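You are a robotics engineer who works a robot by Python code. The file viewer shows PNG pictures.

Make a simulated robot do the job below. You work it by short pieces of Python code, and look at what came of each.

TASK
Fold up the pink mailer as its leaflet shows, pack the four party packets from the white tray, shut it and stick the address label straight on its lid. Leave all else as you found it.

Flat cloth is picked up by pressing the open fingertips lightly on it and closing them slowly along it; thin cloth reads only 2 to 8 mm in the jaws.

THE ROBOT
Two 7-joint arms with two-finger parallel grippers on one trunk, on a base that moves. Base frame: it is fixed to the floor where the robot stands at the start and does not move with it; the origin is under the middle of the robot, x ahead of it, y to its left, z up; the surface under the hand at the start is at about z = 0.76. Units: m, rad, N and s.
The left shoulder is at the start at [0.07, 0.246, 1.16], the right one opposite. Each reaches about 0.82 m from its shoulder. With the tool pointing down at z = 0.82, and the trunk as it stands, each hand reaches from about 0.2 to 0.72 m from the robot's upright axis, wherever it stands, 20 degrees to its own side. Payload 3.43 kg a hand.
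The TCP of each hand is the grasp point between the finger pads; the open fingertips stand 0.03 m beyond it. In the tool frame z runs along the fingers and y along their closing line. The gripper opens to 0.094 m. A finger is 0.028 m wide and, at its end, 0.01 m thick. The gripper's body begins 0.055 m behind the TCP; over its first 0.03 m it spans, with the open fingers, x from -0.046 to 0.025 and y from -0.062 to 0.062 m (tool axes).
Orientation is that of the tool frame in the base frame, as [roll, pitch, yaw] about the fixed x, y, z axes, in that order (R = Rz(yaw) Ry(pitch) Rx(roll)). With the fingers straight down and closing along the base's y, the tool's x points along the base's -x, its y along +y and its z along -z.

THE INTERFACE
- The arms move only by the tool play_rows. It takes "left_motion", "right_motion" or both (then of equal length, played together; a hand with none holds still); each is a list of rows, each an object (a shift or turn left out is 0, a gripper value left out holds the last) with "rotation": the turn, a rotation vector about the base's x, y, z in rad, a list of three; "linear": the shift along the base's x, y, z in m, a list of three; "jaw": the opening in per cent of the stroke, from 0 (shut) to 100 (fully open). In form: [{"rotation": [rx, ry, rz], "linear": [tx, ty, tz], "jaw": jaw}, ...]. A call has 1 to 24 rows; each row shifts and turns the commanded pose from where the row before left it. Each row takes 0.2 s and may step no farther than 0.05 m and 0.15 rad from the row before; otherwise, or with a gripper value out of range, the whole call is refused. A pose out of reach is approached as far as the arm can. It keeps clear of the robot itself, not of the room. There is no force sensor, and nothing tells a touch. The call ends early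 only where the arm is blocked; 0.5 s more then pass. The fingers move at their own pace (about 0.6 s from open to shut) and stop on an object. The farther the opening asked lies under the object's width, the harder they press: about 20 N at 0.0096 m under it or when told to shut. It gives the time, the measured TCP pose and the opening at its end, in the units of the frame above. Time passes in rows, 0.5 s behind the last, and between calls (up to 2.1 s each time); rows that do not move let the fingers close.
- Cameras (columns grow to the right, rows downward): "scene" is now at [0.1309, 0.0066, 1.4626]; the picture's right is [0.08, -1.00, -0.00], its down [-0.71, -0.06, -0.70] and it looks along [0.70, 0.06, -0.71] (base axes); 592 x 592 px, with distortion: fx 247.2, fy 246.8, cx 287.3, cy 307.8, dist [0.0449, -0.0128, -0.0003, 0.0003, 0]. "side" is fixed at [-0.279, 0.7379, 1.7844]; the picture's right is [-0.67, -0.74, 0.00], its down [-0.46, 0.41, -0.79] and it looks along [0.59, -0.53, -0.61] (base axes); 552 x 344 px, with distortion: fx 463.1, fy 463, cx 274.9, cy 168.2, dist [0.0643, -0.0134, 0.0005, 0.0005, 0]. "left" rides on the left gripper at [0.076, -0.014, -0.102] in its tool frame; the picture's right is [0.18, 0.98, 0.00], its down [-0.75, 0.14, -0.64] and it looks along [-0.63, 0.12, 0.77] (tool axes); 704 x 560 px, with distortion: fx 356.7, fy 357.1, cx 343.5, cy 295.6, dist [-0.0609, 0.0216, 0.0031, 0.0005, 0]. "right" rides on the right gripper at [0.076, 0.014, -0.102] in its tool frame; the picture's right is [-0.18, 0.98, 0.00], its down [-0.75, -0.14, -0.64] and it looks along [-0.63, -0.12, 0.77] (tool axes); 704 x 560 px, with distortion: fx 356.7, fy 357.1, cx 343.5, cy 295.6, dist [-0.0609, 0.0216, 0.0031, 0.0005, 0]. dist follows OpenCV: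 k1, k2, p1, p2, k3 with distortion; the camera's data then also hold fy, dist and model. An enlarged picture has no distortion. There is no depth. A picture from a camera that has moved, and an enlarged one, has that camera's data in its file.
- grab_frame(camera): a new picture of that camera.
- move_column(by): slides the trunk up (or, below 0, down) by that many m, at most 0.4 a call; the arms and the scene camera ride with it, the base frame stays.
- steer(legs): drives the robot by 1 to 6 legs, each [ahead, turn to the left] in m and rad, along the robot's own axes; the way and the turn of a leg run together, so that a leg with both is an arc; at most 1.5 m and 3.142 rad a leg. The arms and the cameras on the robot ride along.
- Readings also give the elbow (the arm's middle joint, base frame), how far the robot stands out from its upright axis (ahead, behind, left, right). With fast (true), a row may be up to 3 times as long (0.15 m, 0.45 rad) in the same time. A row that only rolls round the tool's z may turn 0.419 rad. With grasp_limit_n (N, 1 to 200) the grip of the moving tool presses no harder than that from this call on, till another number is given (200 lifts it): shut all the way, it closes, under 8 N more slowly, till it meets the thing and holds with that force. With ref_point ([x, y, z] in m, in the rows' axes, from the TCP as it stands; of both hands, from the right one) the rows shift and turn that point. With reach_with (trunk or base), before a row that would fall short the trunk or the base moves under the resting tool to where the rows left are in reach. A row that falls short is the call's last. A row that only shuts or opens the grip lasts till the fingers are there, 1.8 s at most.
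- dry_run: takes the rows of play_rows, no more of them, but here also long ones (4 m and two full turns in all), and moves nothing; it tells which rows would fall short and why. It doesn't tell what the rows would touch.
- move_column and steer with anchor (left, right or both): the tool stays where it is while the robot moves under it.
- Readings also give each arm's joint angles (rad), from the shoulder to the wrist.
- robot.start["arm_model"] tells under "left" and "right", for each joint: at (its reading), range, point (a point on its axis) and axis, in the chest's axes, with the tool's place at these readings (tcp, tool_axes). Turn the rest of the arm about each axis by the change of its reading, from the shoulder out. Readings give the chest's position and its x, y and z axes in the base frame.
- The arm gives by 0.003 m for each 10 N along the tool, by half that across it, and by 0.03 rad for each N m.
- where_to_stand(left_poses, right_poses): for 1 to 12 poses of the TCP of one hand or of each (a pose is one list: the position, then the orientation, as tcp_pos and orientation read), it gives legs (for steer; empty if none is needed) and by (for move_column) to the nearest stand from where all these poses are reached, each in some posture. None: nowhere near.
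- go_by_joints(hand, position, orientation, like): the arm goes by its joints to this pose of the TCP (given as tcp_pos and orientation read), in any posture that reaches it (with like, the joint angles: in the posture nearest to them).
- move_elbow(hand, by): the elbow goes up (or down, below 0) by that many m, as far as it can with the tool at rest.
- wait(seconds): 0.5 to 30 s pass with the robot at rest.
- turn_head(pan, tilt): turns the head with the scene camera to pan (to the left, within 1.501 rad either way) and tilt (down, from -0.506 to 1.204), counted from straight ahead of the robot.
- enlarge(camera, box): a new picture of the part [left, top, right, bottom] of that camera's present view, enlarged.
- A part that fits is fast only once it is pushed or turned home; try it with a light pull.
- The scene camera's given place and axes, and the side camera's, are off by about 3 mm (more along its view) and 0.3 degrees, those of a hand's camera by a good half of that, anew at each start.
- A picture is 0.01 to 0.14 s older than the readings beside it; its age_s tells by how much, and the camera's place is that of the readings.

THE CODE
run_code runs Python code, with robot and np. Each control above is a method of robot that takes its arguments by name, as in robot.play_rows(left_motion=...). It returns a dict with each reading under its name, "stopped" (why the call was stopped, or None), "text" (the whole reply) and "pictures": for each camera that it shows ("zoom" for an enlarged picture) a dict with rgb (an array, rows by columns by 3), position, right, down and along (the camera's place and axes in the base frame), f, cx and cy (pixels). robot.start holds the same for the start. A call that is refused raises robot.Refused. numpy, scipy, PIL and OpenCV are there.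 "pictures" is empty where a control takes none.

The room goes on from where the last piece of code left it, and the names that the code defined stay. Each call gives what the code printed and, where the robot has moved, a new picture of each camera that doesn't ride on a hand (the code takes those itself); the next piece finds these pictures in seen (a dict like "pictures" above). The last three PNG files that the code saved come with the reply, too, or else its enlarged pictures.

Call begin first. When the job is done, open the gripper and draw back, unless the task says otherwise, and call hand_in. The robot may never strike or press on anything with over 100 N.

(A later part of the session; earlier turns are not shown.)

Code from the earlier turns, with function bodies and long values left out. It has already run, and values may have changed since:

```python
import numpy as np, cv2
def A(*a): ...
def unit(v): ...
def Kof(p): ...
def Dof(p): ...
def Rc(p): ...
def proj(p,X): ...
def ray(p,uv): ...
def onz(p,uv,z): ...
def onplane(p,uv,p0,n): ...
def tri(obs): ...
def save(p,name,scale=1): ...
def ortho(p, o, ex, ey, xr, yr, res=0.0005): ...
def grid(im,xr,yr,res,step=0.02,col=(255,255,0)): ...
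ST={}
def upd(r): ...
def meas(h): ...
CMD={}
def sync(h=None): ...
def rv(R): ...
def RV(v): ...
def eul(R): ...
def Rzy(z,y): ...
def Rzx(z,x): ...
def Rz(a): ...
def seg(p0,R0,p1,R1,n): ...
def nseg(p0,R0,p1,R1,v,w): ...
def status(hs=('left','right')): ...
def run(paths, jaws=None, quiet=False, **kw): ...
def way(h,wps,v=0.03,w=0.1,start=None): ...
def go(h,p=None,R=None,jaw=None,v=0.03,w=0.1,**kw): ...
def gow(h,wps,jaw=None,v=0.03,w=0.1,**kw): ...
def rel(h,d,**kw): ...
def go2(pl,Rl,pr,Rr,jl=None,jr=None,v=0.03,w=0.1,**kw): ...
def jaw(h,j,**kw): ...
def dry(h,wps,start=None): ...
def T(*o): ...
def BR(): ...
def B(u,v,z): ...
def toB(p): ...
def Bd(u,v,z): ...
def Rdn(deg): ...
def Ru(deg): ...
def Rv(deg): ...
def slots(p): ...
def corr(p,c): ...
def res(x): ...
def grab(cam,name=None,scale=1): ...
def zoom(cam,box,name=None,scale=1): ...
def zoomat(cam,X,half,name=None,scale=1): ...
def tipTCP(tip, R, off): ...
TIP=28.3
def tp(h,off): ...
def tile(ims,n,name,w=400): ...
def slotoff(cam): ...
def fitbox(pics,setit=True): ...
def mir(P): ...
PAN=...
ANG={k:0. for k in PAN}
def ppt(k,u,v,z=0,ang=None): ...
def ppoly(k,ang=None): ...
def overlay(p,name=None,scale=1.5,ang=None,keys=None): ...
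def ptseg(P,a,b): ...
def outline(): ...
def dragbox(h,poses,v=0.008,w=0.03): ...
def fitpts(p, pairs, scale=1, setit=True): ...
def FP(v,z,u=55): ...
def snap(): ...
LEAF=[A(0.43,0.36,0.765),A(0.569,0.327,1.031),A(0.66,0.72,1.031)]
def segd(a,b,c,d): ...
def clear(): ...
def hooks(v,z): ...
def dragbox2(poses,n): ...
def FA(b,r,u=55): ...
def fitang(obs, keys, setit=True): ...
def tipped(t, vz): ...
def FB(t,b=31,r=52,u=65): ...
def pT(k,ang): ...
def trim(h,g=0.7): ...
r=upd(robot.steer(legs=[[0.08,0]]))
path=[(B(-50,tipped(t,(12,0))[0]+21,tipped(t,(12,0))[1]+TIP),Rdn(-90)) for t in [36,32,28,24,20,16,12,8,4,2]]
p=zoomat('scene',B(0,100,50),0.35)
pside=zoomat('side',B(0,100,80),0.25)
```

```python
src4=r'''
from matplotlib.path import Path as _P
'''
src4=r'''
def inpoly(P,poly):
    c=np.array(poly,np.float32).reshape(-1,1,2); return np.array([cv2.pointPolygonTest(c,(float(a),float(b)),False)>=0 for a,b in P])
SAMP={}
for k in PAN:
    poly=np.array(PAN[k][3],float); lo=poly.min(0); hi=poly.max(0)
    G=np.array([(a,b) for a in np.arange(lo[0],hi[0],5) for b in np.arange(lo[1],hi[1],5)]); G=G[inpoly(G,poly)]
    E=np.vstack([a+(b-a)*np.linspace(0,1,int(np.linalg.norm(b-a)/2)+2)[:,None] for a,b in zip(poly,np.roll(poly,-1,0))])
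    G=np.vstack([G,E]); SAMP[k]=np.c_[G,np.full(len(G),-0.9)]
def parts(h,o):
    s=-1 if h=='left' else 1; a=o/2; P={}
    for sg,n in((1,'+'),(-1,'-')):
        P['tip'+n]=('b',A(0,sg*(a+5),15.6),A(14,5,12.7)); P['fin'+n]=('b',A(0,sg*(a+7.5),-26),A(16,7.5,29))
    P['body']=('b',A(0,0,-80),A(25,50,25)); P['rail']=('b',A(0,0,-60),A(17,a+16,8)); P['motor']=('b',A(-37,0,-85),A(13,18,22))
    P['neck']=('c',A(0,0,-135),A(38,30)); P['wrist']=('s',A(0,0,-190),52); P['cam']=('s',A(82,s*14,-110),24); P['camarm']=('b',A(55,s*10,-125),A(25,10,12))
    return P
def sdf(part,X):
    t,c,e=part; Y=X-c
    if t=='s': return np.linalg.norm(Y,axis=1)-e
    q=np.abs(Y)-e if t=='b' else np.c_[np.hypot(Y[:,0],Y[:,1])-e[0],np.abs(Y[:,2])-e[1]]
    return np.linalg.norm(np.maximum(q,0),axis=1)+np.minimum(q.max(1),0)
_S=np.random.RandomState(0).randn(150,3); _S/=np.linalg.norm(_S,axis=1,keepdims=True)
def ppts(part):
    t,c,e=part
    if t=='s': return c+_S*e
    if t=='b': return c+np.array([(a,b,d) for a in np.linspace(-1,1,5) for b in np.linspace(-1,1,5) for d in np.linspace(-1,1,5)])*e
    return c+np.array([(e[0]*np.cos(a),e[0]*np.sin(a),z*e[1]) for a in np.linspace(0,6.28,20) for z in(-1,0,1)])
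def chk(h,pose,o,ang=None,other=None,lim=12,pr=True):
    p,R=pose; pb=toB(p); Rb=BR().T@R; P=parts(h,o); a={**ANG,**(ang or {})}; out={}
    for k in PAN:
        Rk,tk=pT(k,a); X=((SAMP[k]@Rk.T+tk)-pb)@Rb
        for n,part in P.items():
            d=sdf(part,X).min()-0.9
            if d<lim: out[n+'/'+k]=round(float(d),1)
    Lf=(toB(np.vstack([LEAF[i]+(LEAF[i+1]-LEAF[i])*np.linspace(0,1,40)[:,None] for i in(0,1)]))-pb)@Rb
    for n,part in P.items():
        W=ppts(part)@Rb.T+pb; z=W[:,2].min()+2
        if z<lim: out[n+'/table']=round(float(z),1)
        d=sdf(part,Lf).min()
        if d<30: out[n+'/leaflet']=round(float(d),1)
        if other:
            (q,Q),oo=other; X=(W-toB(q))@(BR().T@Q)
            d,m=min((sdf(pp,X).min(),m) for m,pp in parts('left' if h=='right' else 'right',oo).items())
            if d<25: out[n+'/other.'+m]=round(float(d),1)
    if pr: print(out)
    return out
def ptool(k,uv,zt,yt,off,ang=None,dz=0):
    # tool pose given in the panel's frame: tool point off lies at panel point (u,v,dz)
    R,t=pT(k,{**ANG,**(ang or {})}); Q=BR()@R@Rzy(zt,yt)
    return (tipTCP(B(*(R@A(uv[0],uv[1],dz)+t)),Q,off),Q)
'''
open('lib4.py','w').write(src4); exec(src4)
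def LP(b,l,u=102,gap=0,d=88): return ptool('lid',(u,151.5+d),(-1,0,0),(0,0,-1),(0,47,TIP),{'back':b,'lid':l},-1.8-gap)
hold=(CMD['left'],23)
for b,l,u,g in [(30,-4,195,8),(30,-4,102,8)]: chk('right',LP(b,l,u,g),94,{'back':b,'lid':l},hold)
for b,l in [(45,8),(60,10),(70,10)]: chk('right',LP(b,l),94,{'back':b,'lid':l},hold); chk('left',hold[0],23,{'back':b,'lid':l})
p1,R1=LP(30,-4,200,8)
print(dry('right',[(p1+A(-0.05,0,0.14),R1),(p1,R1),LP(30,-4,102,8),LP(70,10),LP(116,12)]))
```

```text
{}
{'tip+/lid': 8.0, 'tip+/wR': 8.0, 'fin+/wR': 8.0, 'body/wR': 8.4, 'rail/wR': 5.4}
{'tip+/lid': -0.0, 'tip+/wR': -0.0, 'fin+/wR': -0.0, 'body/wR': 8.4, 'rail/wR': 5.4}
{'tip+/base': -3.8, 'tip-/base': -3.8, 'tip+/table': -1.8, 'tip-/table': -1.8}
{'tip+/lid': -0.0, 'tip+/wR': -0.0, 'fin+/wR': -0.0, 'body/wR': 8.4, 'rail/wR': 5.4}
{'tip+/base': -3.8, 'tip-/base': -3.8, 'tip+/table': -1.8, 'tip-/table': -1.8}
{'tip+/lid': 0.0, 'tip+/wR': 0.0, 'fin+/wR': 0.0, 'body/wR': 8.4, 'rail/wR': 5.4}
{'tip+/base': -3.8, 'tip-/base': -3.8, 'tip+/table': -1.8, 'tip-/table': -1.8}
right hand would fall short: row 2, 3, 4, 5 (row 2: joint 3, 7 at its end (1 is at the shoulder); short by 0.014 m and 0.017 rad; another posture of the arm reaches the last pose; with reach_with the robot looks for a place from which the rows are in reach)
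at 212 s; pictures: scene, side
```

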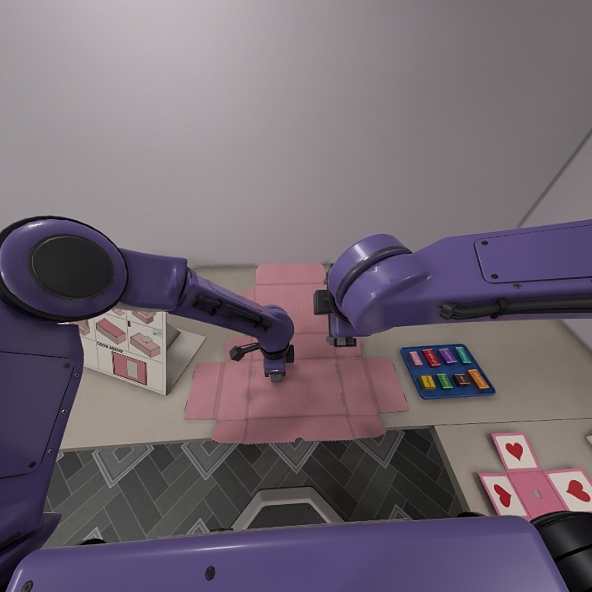

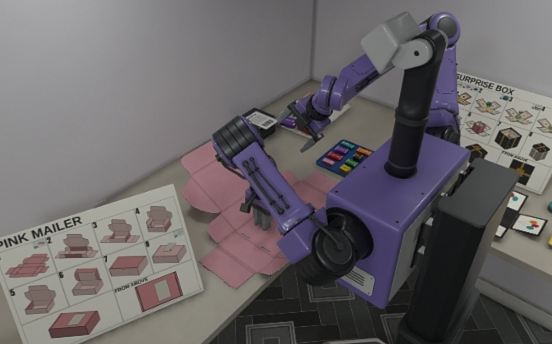

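```python
src5=r'''
AM=robot.start['arm_model']
def chest(): return A(ST['chest position']),np.array(ST['chest axes']).T
def fk(h,q,ch=None,full=False):
    m=AM[h]; R=np.eye(3); t=np.zeros(3); pts=[]; axs=[]
    for i in range(7):
        a=unit(m['axis'][i]); p=A(m['point'][i]); pts.append(R@p+t); axs.append(R@a)
        K=np.array([[0,-a[2],a[1]],[a[2],0,-a[0]],[-a[1],a[0],0]]); d=q[i]-m['at'][i]
        Q=np.eye(3)+np.sin(d)*K+(1-np.cos(d))*K@K
        t=R@(p-Q@p)+t; R=R@Q
    c,C=ch or chest(); p=C@(R@A(m['tcp'])+t)+c; Rt=C@R@np.array(m['tool_axes']).T
    if full: return p,Rt,np.array(pts)@C.T+c,np.array(axs)@C.T
    return p,Rt
def ik(h,pose,q0,ch=None,it=60,mid=0.05):
    rg=np.array(AM[h]['range']); q=np.array(q0,float); lo=rg[:,0]+0.02; hi=rg[:,1]-0.02
    for k in range(it):
        p,R,P,Ax=fk(h,q,ch,True); e=np.r_[pose[0]-p,0.25*rv(pose[1]@R.T)]
        if np.linalg.norm(e)<2e-4 and k>3: break
        J=np.vstack([np.cross(Ax,p-P).T,0.25*Ax.T]); Ji=J.T@np.linalg.inv(J@J.T+1e-4*np.eye(6))
        x=(q-rg.mean(1))/(rg[:,1]-rg[:,0])*2
        dq=Ji@e-(np.eye(7)-Ji@J)@(mid*x**7*(k<it-10)); q=np.clip(q+dq*min(1,0.4/(np.abs(dq).max()+1e-9)),lo,hi)
    return q,np.linalg.norm(e)
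def marg(h,q):
    rg=np.array(AM[h]['range']); return np.minimum(q-rg[:,0],rg[:,1]-q).min()
def follow(h,poses,q0,ch=None):
    Q=[];E=[]; q=q0
    for a,b in zip([poses[0]]+poses[:-1],poses):
        for ps in seg(*a,*b,nseg(*a,*b,0.05,0.25)): q,e=ik(h,ps,q,ch,25); E.append(e); Q.append(q)
    return np.array(Q),max(E)
def postures(h,poses,n=25,ch=None,seed=0):
    rs=np.random.RandomState(seed); rg=np.array(AM[h]['range']); out=[]
    for i in range(n):
        q0=rs.uniform(rg[:,0],rg[:,1]); q0[:4]=A(2.1,0.3,0.5,1.4)+rs.randn(4)*0.45
        q,e=ik(h,poses[0],q0,ch)
        if e>1e-3: continue
        Q,e=follow(h,poses,q,ch); el=[fk(h,x,ch,True)[2][3] for x in (Q[0],Q[-1])]
        out.append((round(e,4),round(min(marg(h,x) for x in Q),2),Q[0],Q[-1],el))
    out.sort(key=lambda o:(o[0]>1e-3,-o[1]))
    return out
'''
open('lib5.py','w').write(src5); exec(src5)
print(fk('right',ST['right_joint angles']),meas('right'),ST['right_joint angles'])
def LP2(b,l,u=102,gap=0,d=88): return ptool('lid',(u,151.5+d),(-1,0,0),(0,0,1),(0,-47,TIP),{'back':b,'lid':l},-1.8-gap)
for F in (LP,LP2):
    o=postures('right',[F(30,-4,200,8),F(30,-4,102,8),F(50,10),F(70,10),F(95,10),F(116,12)],16)
    for x in o[:6]: print(x[0],x[1],x[2].round(2),x[3].round(2),x[4][0].round(2),x[4][1].round(2))
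    print()
```

```text
(array([ 0.4896, -0.0267,  1.074 ]), array([[ 0.1244, -0.8108,  0.5719],
       [-0.9922, -0.1036,  0.069 ],
       [ 0.0032, -0.576 , -0.8174]])) (array([ 0.4893, -0.0273,  1.0753]), array([[ 0.1255, -0.8097,  0.5733],
       [-0.9921, -0.1047,  0.0692],
       [ 0.004 , -0.5774, -0.8164]])) [2.693, 0.67, 1.056, 2.344, -0.998, -1.408, 0.384]
0.0001 0.16 [ 1.4   0.59  0.8   0.56  1.36 -2.1   2.85] [ 1.92  1.23  0.44  2.02  0.7  -1.16  0.25] [ 0.45 -0.33  1.03] [ 0.33 -0.47  1.11]
0.0001 0.16 [ 1.47  0.5   0.43  0.56  1.75 -2.2   2.84] [ 2.11  0.55 -0.08  2.02  1.57 -1.68 -0.05] [ 0.45 -0.31  1.04] [ 0.43 -0.34  1.2 ]
0.0001 0.16 [ 1.43  0.56  0.66  0.56  1.49 -2.13  2.84] [ 2.07  1.04  0.19  2.02  0.98 -1.27  0.1 ] [ 0.45 -0.32  1.04] [ 0.37 -0.44  1.14]
0.0001 0.16 [ 1.44  0.54  0.6   0.56  1.56 -2.15  2.84] [ 2.1   0.9   0.1   2.02  1.15 -1.36  0.03] [ 0.45 -0.32  1.04] [ 0.39 -0.42  1.16]
0.0001 0.16 [ 1.43  0.56  0.66  0.56  1.5  -2.13  2.84] [ 2.07  1.03  0.19  2.02  0.99 -1.27  0.09] [ 0.45 -0.32  1.04] [ 0.37 -0.44  1.14]
0.2205 0.02 [ 1.49  0.44  0.21  0.56 -2.8   2.29 -1.94] [ 1.4   1.31  0.99  1.89 -2.84  1.32 -2.98] [ 0.46 -0.3   1.04] [ 0.32 -0.48  1.06]

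0.0 0.23 [ 1.36  0.61  0.96  0.56  1.21 -2.07 -0.28] [ 1.63  1.35  0.78  2.02  0.51 -1.12 -2.77] [ 0.44 -0.33  1.03] [ 0.31 -0.48  1.08]
0.0 0.2 [ 1.49  0.36 -0.05  0.56 -2.63  2.41  1.1 ] [ 2.12  0.72 -0.    2.02 -2.66  1.51 -0.91] [ 0.46 -0.28  1.05] [ 0.41 -0.38  1.18]
0.0 0.18 [ 1.49  0.38  0.02  0.56 -2.67  2.37  1.13] [ 2.12  0.76  0.02  2.02 -2.68  1.48 -0.88] [ 0.46 -0.29  1.05] [ 0.4  -0.39  1.18]
0.0 0.14 [ 1.39  0.59  0.8   0.56  1.36 -2.1  -0.29] [ 1.86  1.27  0.51  2.02  0.65 -1.15 -2.86] [ 0.45 -0.33  1.03] [ 0.32 -0.47  1.1 ]
0.0 0.07 [ 1.49  0.44  0.2   0.56 -2.8   2.29  1.2 ] [ 2.11  0.86  0.08  2.02 -2.74  1.39 -0.78] [ 0.46 -0.3   1.04] [ 0.39 -0.41  1.17]
0.0 0.07 [1.28 0.64 1.23 0.56 2.74 2.04 1.54] [ 0.59  1.4   1.9   2.02  2.79  1.1  -0.01] [ 0.44 -0.34  1.01] [ 0.27 -0.49  1.04]
at 212 s; pictures: none, as the robot has not moved
```

```python
def jpath(h,qt,q0=None,v=0.03,w=0.11):
    q0=A(ST[h+'_joint angles']) if q0 is None else q0
    dp=CMD[h][0]-fk(h,A(ST[h+'_joint angles']))[0]
    S=[fk(h,q0+(qt-q0)*s) for s in np.linspace(0,1,200)]; out=[]; last=S[0]
    for a,b in zip(S[1:],S[2:]+[None]):
        if b is None or np.linalg.norm(b[0]-last[0])>v or np.linalg.norm(rv(b[1]@last[1].T))>w: out.append(a); last=a
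    return out
def chkpath(h,path,o,other=None,ang=None,step=2,lim=12):
    worst={}
    for i,ps in list(enumerate(path))[::step]+[(len(path)-1,path[-1])]:
        for k,d in chk(h,ps,o,ang,other,lim=lim,pr=False).items():
            if k not in worst or d<worst[k][0]: worst[k]=(d,i)
    P=np.array([toB(p) for p,R in path]); print('n',len(path),'tcp range',P.min(0).round(),P.max(0).round(),worst); return worst
pa=(p1+A(-0.08,0,0.12),R1)
qa,e=ik('right',pa,A(1.43,0.56,0.66,0.56,1.5,-2.13,2.7)); print(qa,e)
path=jpath('right',qa); chkpath('right',path,94,hold)
print(np.array([toB(p) for p,R in path]).round()[::3])
```

```text
[ 2.1676  0.8703  0.314   1.4498  1.2137 -1.7426  2.5691] 4.865273976734352e-05
n 46 tcp range [ 65. -16. 228.] [218. 125. 304.] {}
[[ 65.  -3. 304.]
 [ 77.  -4. 288.]
 [ 87.  -6. 273.]
 [ 94. -10. 261.]
 [ 99. -13. 251.]
 [103. -16. 245.]
 [105. -16. 240.]
 [107. -14. 238.]
 [109.  -9. 237.]
 [112.  -1. 237.]
 [117.  10. 238.]
 [126.  28. 239.]
 [141.  50. 239.]
 [160.  75. 237.]
 [186. 100. 233.]
 [218. 125. 228.]]
at 212 s; pictures: none, as the robot has not moved
```

```python
def run(paths,jaws=None,quiet=False,tol=0.009,**kw):
    hs=list(paths); n=len(paths[hs[0]]); i=0; r=None
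    while i<n:
        m=min(24,n-i); args={}
        for h in hs:
            p,R=CMD[h]; rows=[]
            for j in range(i,i+m):
                q,Q=paths[h][j]; row={'linear':[float(x) for x in q-p],'rotation':[float(x) for x in rv(Q@R.T)]}
                if jaws and jaws.get(h) is not None:
                    jj=jaws[h]; row['jaw']=float(jj[j] if hasattr(jj,'__len__') else jj)
                rows.append(row); p,R=q,Q
            args[h+'_motion']=rows
        r=upd(robot.play_rows(**args,**kw)); LAST['r']=r
        for h in hs: CMD[h]=(paths[h][i+m-1][0].copy(),paths[h][i+m-1][1].copy())
        bad=[h for h in hs if np.linalg.norm(meas(h)[0]-CMD[h][0])>tol or np.linalg.norm(rv(meas(h)[1]@CMD[h][1].T))>0.06]
        if r['stopped'] or bad:
            print('STOPPED',r['stopped'],bad); print(r['text']); status(hs)
            for h in (hs if r['stopped'] else bad): sync(h)
            raise Exception('motion not completed')
        i+=m
    if not quiet: status(hs)
    return True
LAST={}
run({'right':path},{'right':100}); trim('right')
print(dry('right',[(p1,R1),LP(30,-4,102,8),LP(70,10),LP(116,12)]))
grab('right','a.png')
```

```text
right pos [ 0.633  -0.167   0.9911] err mm [-3.9 -0.  -0.7] rot err [-0.002 -0.001  0.001] open 0.0937 q [2.155, 0.915, 0.365, 1.466, 1.141, -1.707, 2.574] elb [0.3851, -0.4156, 1.1761]
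every row is in reach
at 222 s; pictures: scene, side, a.png
```

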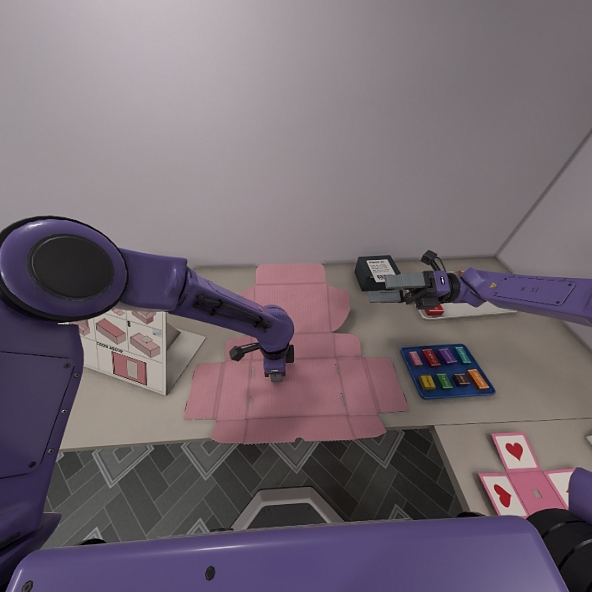

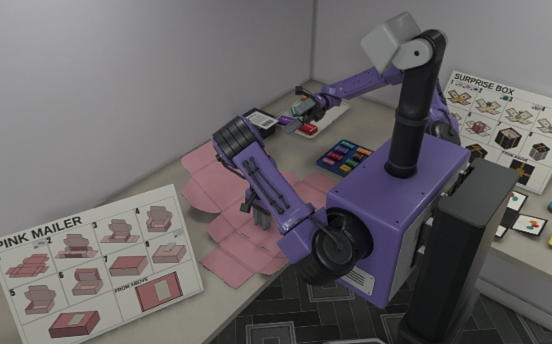

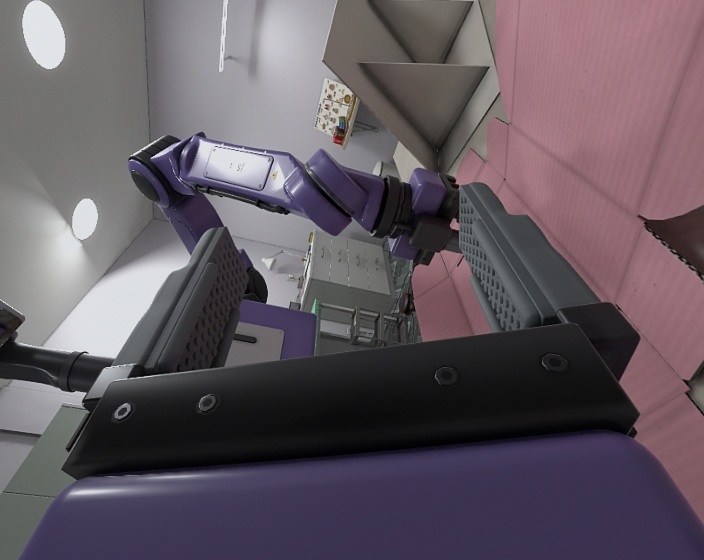

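```python
go('right',*LP(30,-4,192,8),v=0.02); trim('right')
overlay(grab('right'),'a.png',1.2)
go('right',*LP(30,-4,102,8),v=0.015,quiet=True)
def lidel(b): return np.interp(b,[30,50,65,116],[-4,5,8,10])
run({'right':[LP(b,lidel(b)) for b in np.arange(30,66,3)]})
ANG.update(back=63,lid=8)
overlay(grab('right'),'b.png',1.2)
pside=zoomat('side',B(0,100,100),0.25); overlay(pside,'c.png',1.8)
```

```text
right pos [ 0.7147 -0.1597  0.8725] err mm [-1.2 -0.7  0.7] rot err [-0.001 -0.001 -0.001] open 0.0937 q [1.445, 0.576, 0.695, 0.628, 1.415, -2.068, 2.787] elb [0.4499, -0.3271, 1.0401]
right pos [ 0.5999 -0.0832  0.9248] err mm [ 0.7 -0.1 -0.6] rot err [0.002 0.001 0.   ] open 0.094 q [2.016, 0.801, 0.412, 1.627, 1.178, -1.463, 1.466] elb [0.4115, -0.3883, 1.1583]
at 230 s; pictures: scene, side, a.png, b.png, c.png
```

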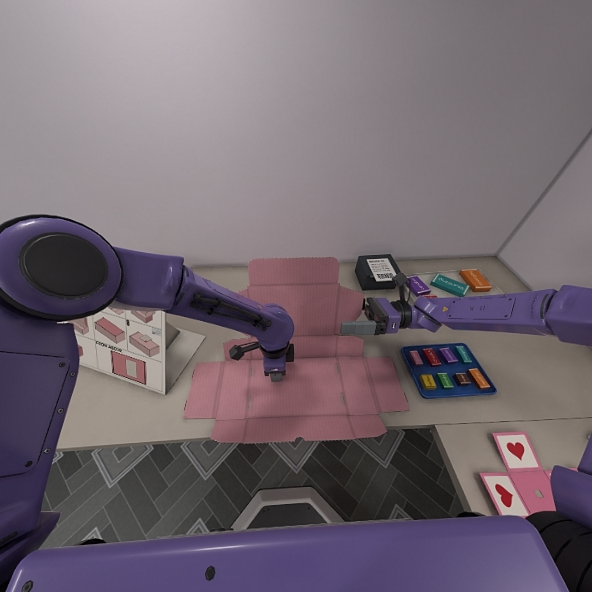

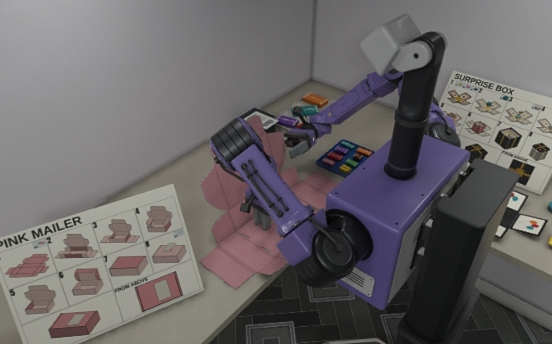

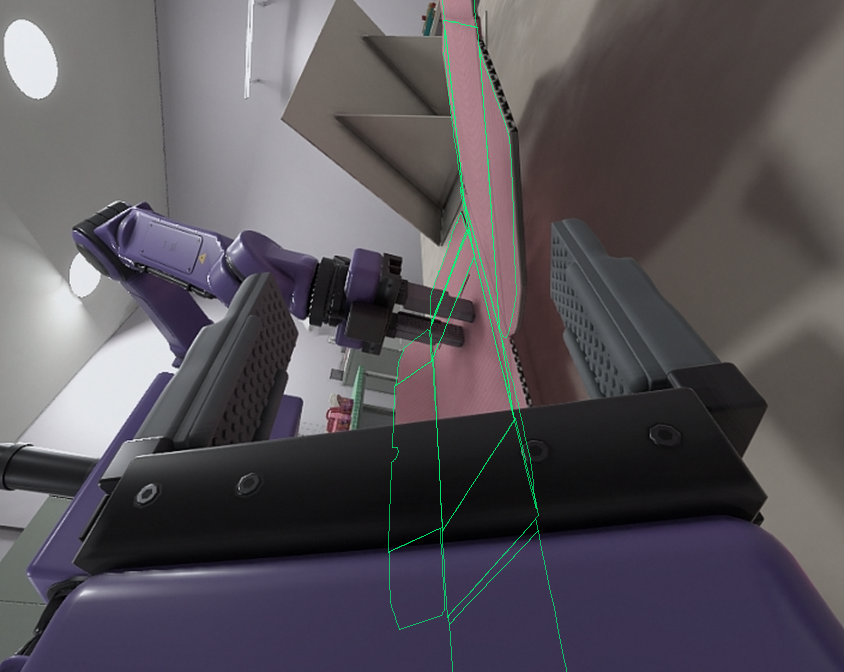

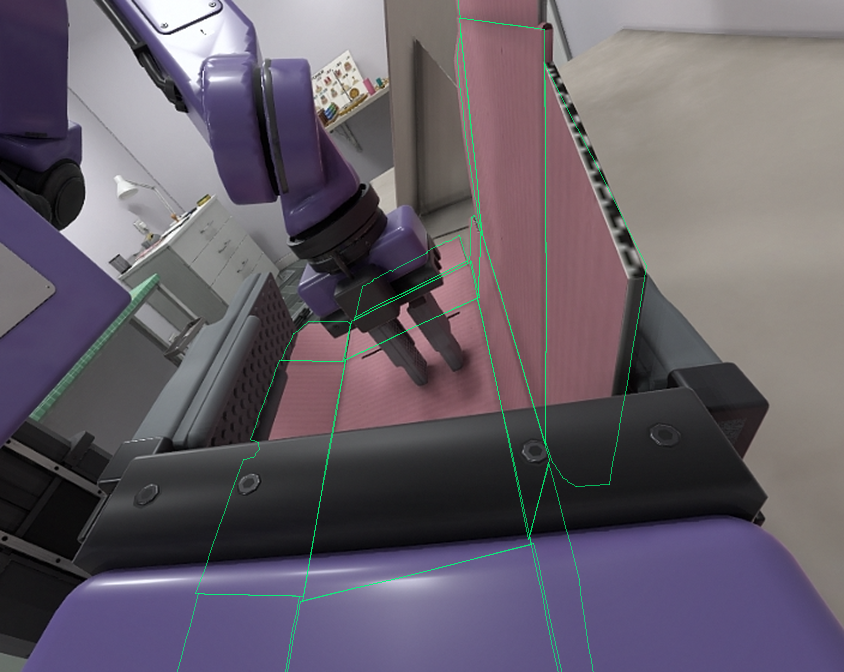

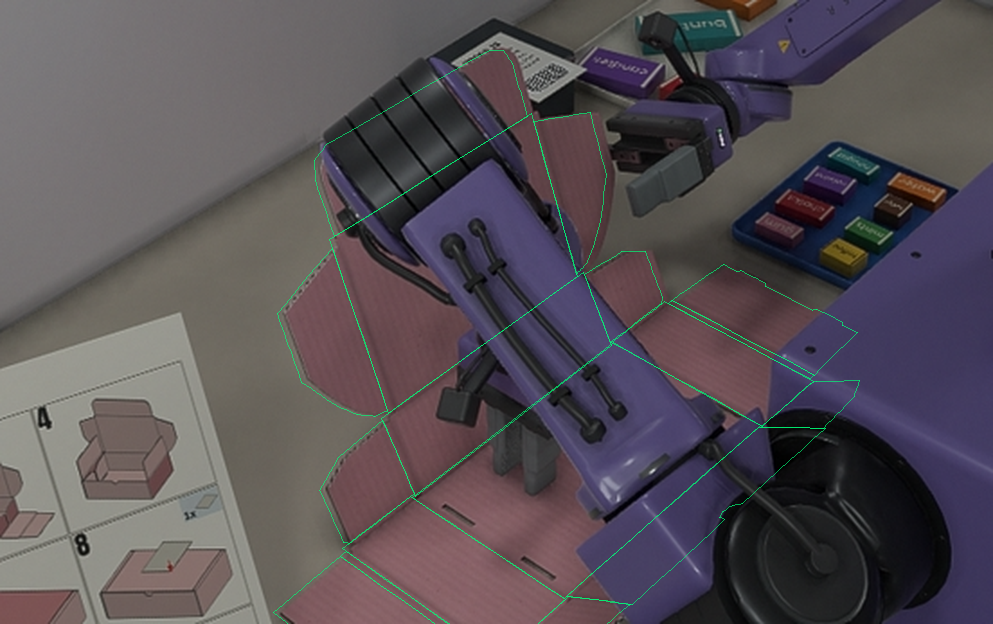

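```python
run({'right':[LP(b,l) for b,l in [(59,6),(55,5),(51,4),(47,3),(43,2),(39,1)]]},quiet=True)
ANG.update(back=39,lid=1)
RH=Ru(40)@Rdn(0)
def HP(u,v,z,R=RH): return (tipTCP(B(u,v,z),R,(14,0,TIP)),R)
hp=HP(-50,-25,0)
chk('left',hp,70,{'back':118,'lid':11},(LP(118,11),94),lim=30)
chk('right',LP(118,11),94,{'back':118,'lid':11},lim=30)
print(dry('left',[(CMD['left'][0]+A(0,0,0.06),CMD['left'][1]),HP(-50,-25,60),hp]))
w=way('left',[(CMD['left'][0]+A(0,0,0.06),None),HP(-50,-25,60),HP(-50,-25,8)]); chkpath('left',w,70,(CMD['right'],94))
```

```text
{'tip+/base': 0.1, 'fin+/base': 18.2, 'tip-/base': 0.1, 'fin-/base': 18.2, 'cam/front': 10.1, 'tip+/oL': 27.6, 'fin+/oL': 29.3, 'tip+/table': 2.0, 'fin+/table': 20.1, 'tip-/table': 2.0, 'fin-/table': 20.1}
{'tip+/lid': -0.0, 'fin+/lid': 13.9, 'tip+/wR': -0.0, 'fin+/wR': -0.0, 'body/wR': 8.4, 'rail/wR': 5.4}
every row is in reach
n 21 tcp range [-50. -32.  39.] [-50.  33.  91.] {'tip+/base': (8.0, 20), 'tip-/base': (8.0, 20), 'tip+/table': (10.0, 20), 'tip-/table': (10.0, 20)}
at 231 s; pictures: scene, side
```

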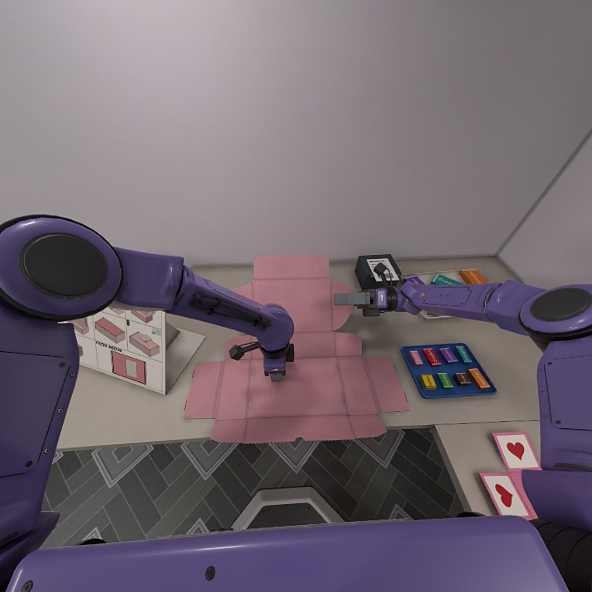

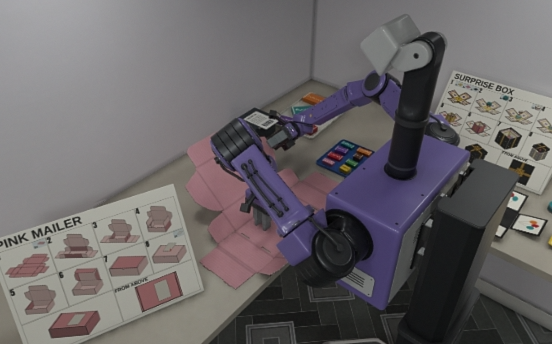

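```python
RH=Ru(34)@Rdn(0)
def HP(u,v,z,R=None):
    R=RH if R is None else R
    return (tipTCP(B(u,v,z),R,(14,0,TIP)),R)
chk('left',HP(-50,-22,0),70,{'back':118,'lid':11},(LP(118,11),94),lim=25)
rel('left',[0,0,0.02],v=0.006,quiet=True)
gow('left',[(CMD['left'][0]+A(0,0,0.04),None),HP(-50,-22,60)],jaw=75,quiet=True); trim('left')
go('left',*HP(-50,-22,8),v=0.015,quiet=True)
for z in [2,0,-2,-4,-5.5]:
    go('left',*HP(-50,-22,z),v=0.004,quiet=True); print(z,tp('left',(14,0,TIP)))
print(slotoff('left'))
run({'right':[LP(b,lidel(b)) for b in np.arange(42,112.1,3.5)]})
ANG.update(back=112,lid=10)
pr=grab('right'); overlay(pr,'a.png',1.2)
pside=zoomat('side',B(0,50,100),0.25); overlay(pside,'b.png',1.8)
pl=grab('left'); overlay(pl,'c.png',1.2)
```

```text
{'tip+/base': 1.2, 'fin+/base': 19.9, 'tip-/base': 1.2, 'fin-/base': 19.9, 'cam/front': 17.3, 'motor/lid': 15.7, 'neck/lid': 24.9, 'neck/tuck': 22.6, 'wrist/tuck': 6.3, 'tip+/table': 2.0, 'fin+/table': 21.9, 'tip-/table': 2.0, 'fin-/table': 21.9}
2 [-52.2 -22.1   1.1]
0 [-53.1 -22.4   0.5]
-2 [-53.1 -22.5   0.3]
-4 [-53.  -22.4   0.2]
-5.5 [-53.  -22.4   0.1]
{0: array([-2.1, -2.9])}
right pos [ 0.4689 -0.0997  0.8809] err mm [-0.3 -0.1  0.8] rot err [-0.001  0.003  0.003] open 0.0938 q [2.058, 1.11, 0.283, 2.019, 0.869, -1.22, 0.302] elb [0.3521, -0.4543, 1.1347]
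at 247 s; pictures: scene, side, a.png, b.png, c.png
```

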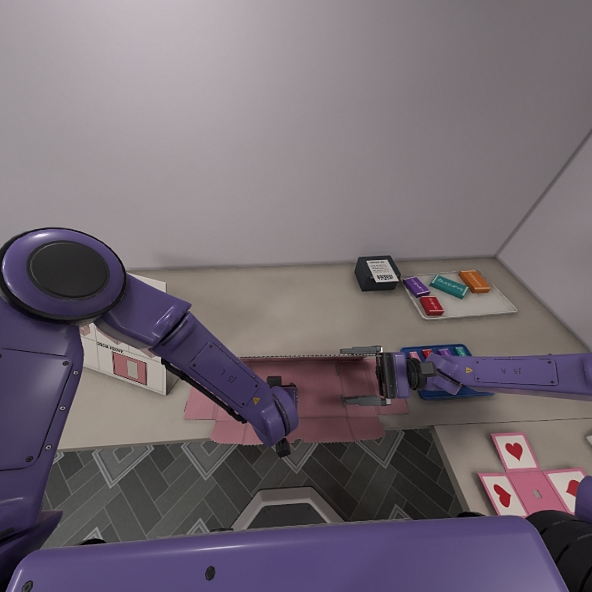

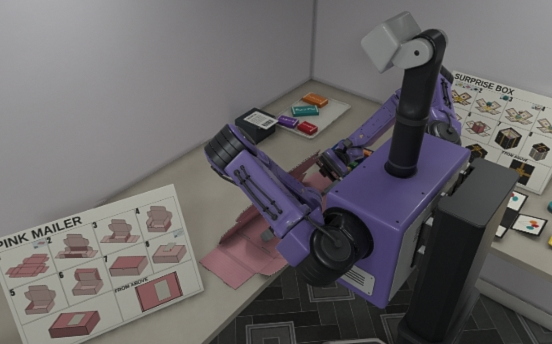

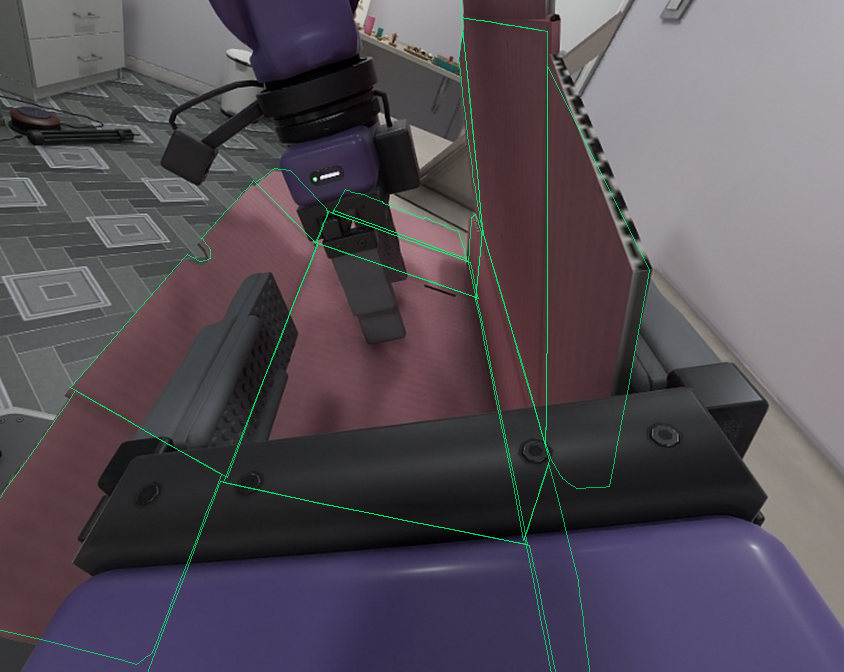

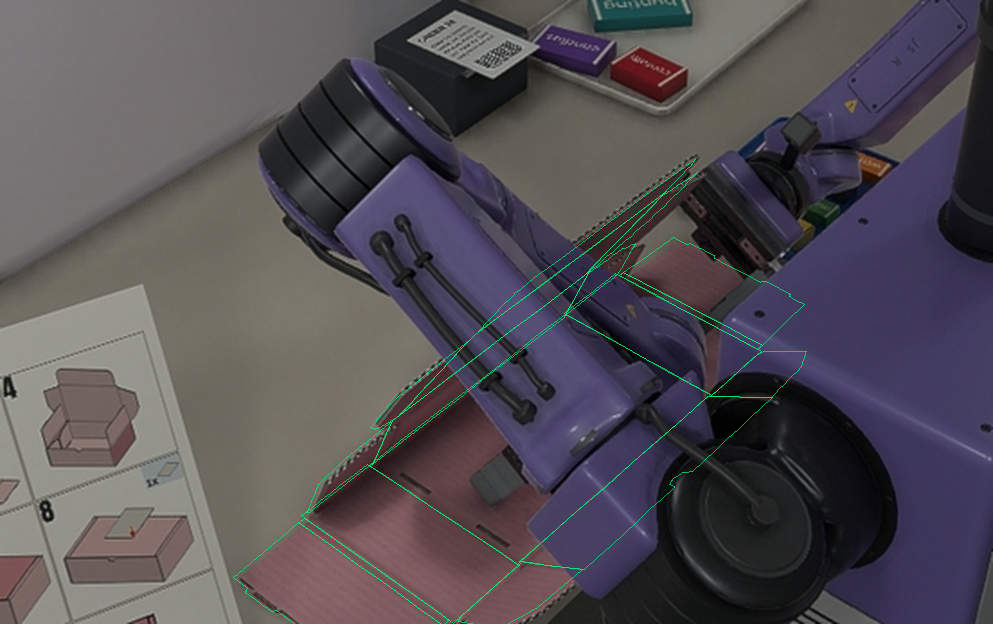

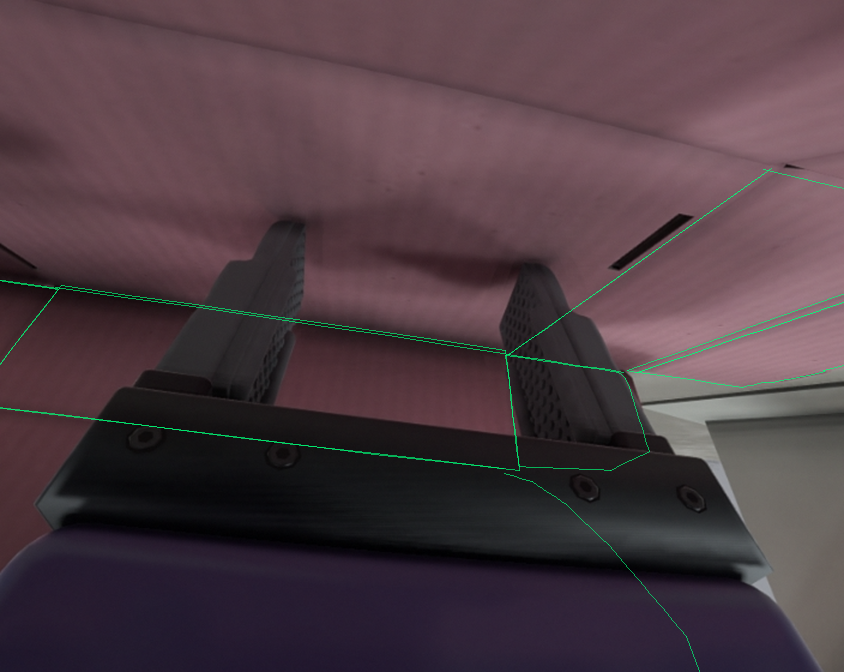

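```python
run({'right':[LP(b,l) for b,l in [(108,9),(104,7),(100,5),(96,4),(92,2),(88,1),(84,0),(80,0),(76,0)]]},quiet=True)
ANG.update(back=86,lid=0)
pr=grab('right'); overlay(pr,'a.png',1.2)
pside=zoomat('side',B(-150,80,80),0.11); overlay(pside,'b.png',1.8)
p=zoomat('scene',B(0,50,100),0.3); overlay(p,'c.png',1.6)
```

```text
at 250 s; pictures: scene, side, a.png, b.png, c.png
```

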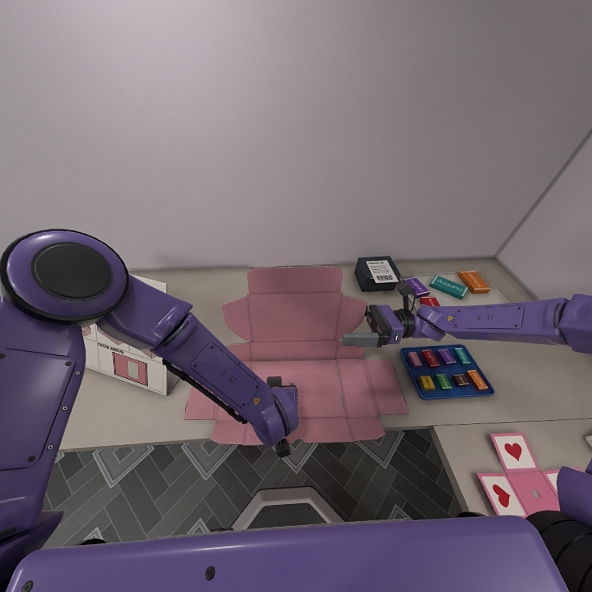

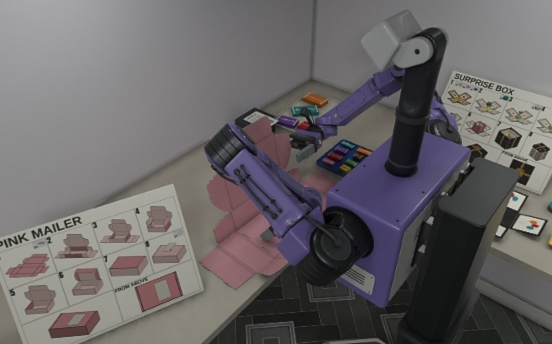

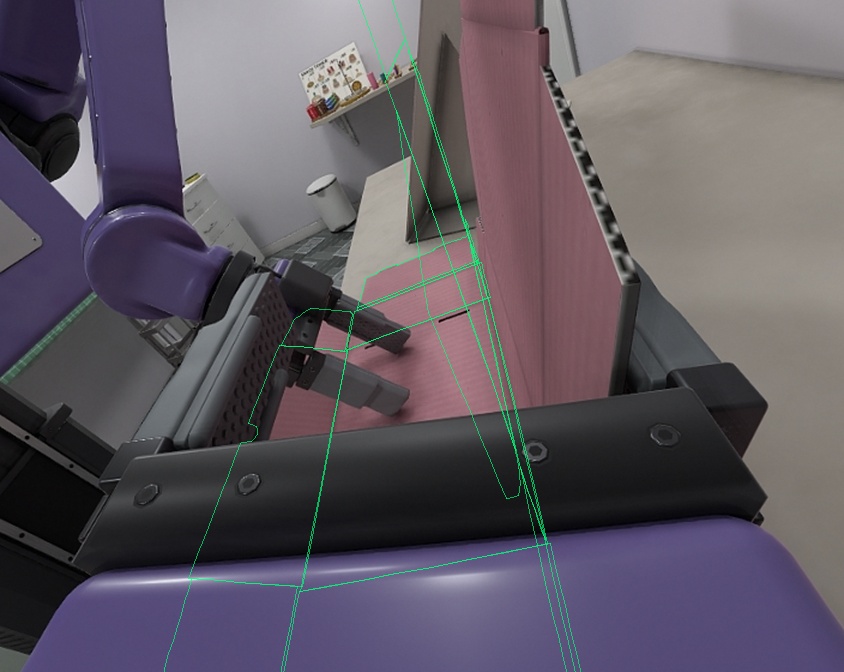

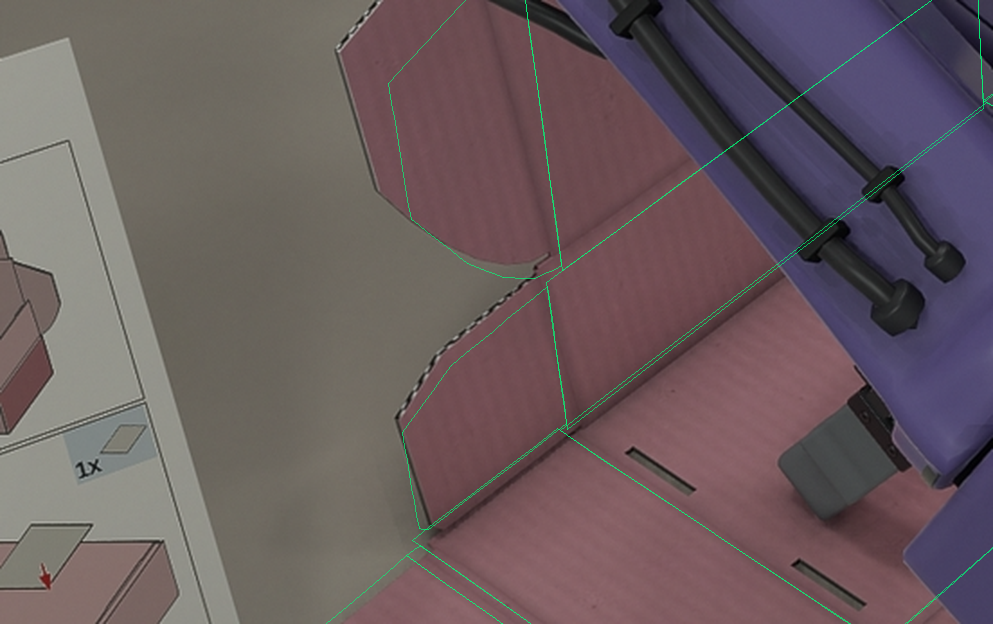

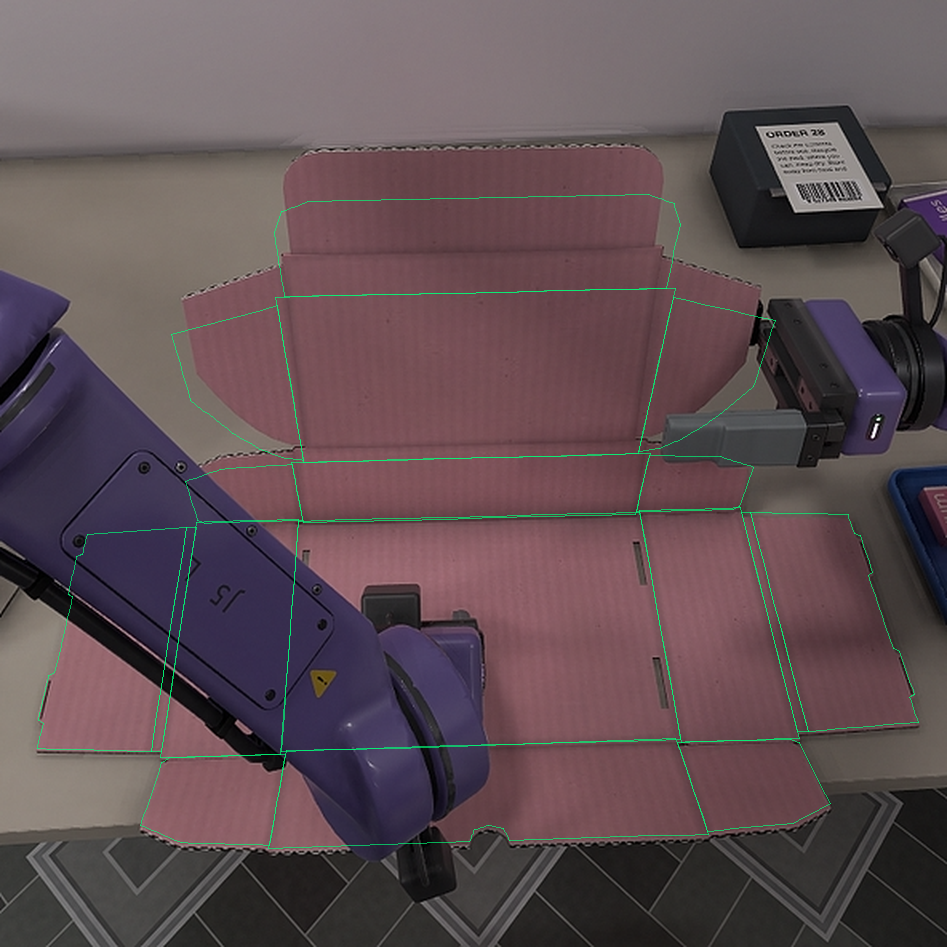

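```python
run({'right':[LP(b,l) for b,l in [(72,0),(68,0),(64,0),(60,0)]]},quiet=True)
ANG.update(back=72,lid=0)
pr=grab('right'); overlay(pr,'a.png',1.2)
p=zoomat('scene',B(0,50,100),0.3); overlay(p,'c.png',1.6)
```

```text
at 252 s; pictures: scene, side, a.png, c.png
```

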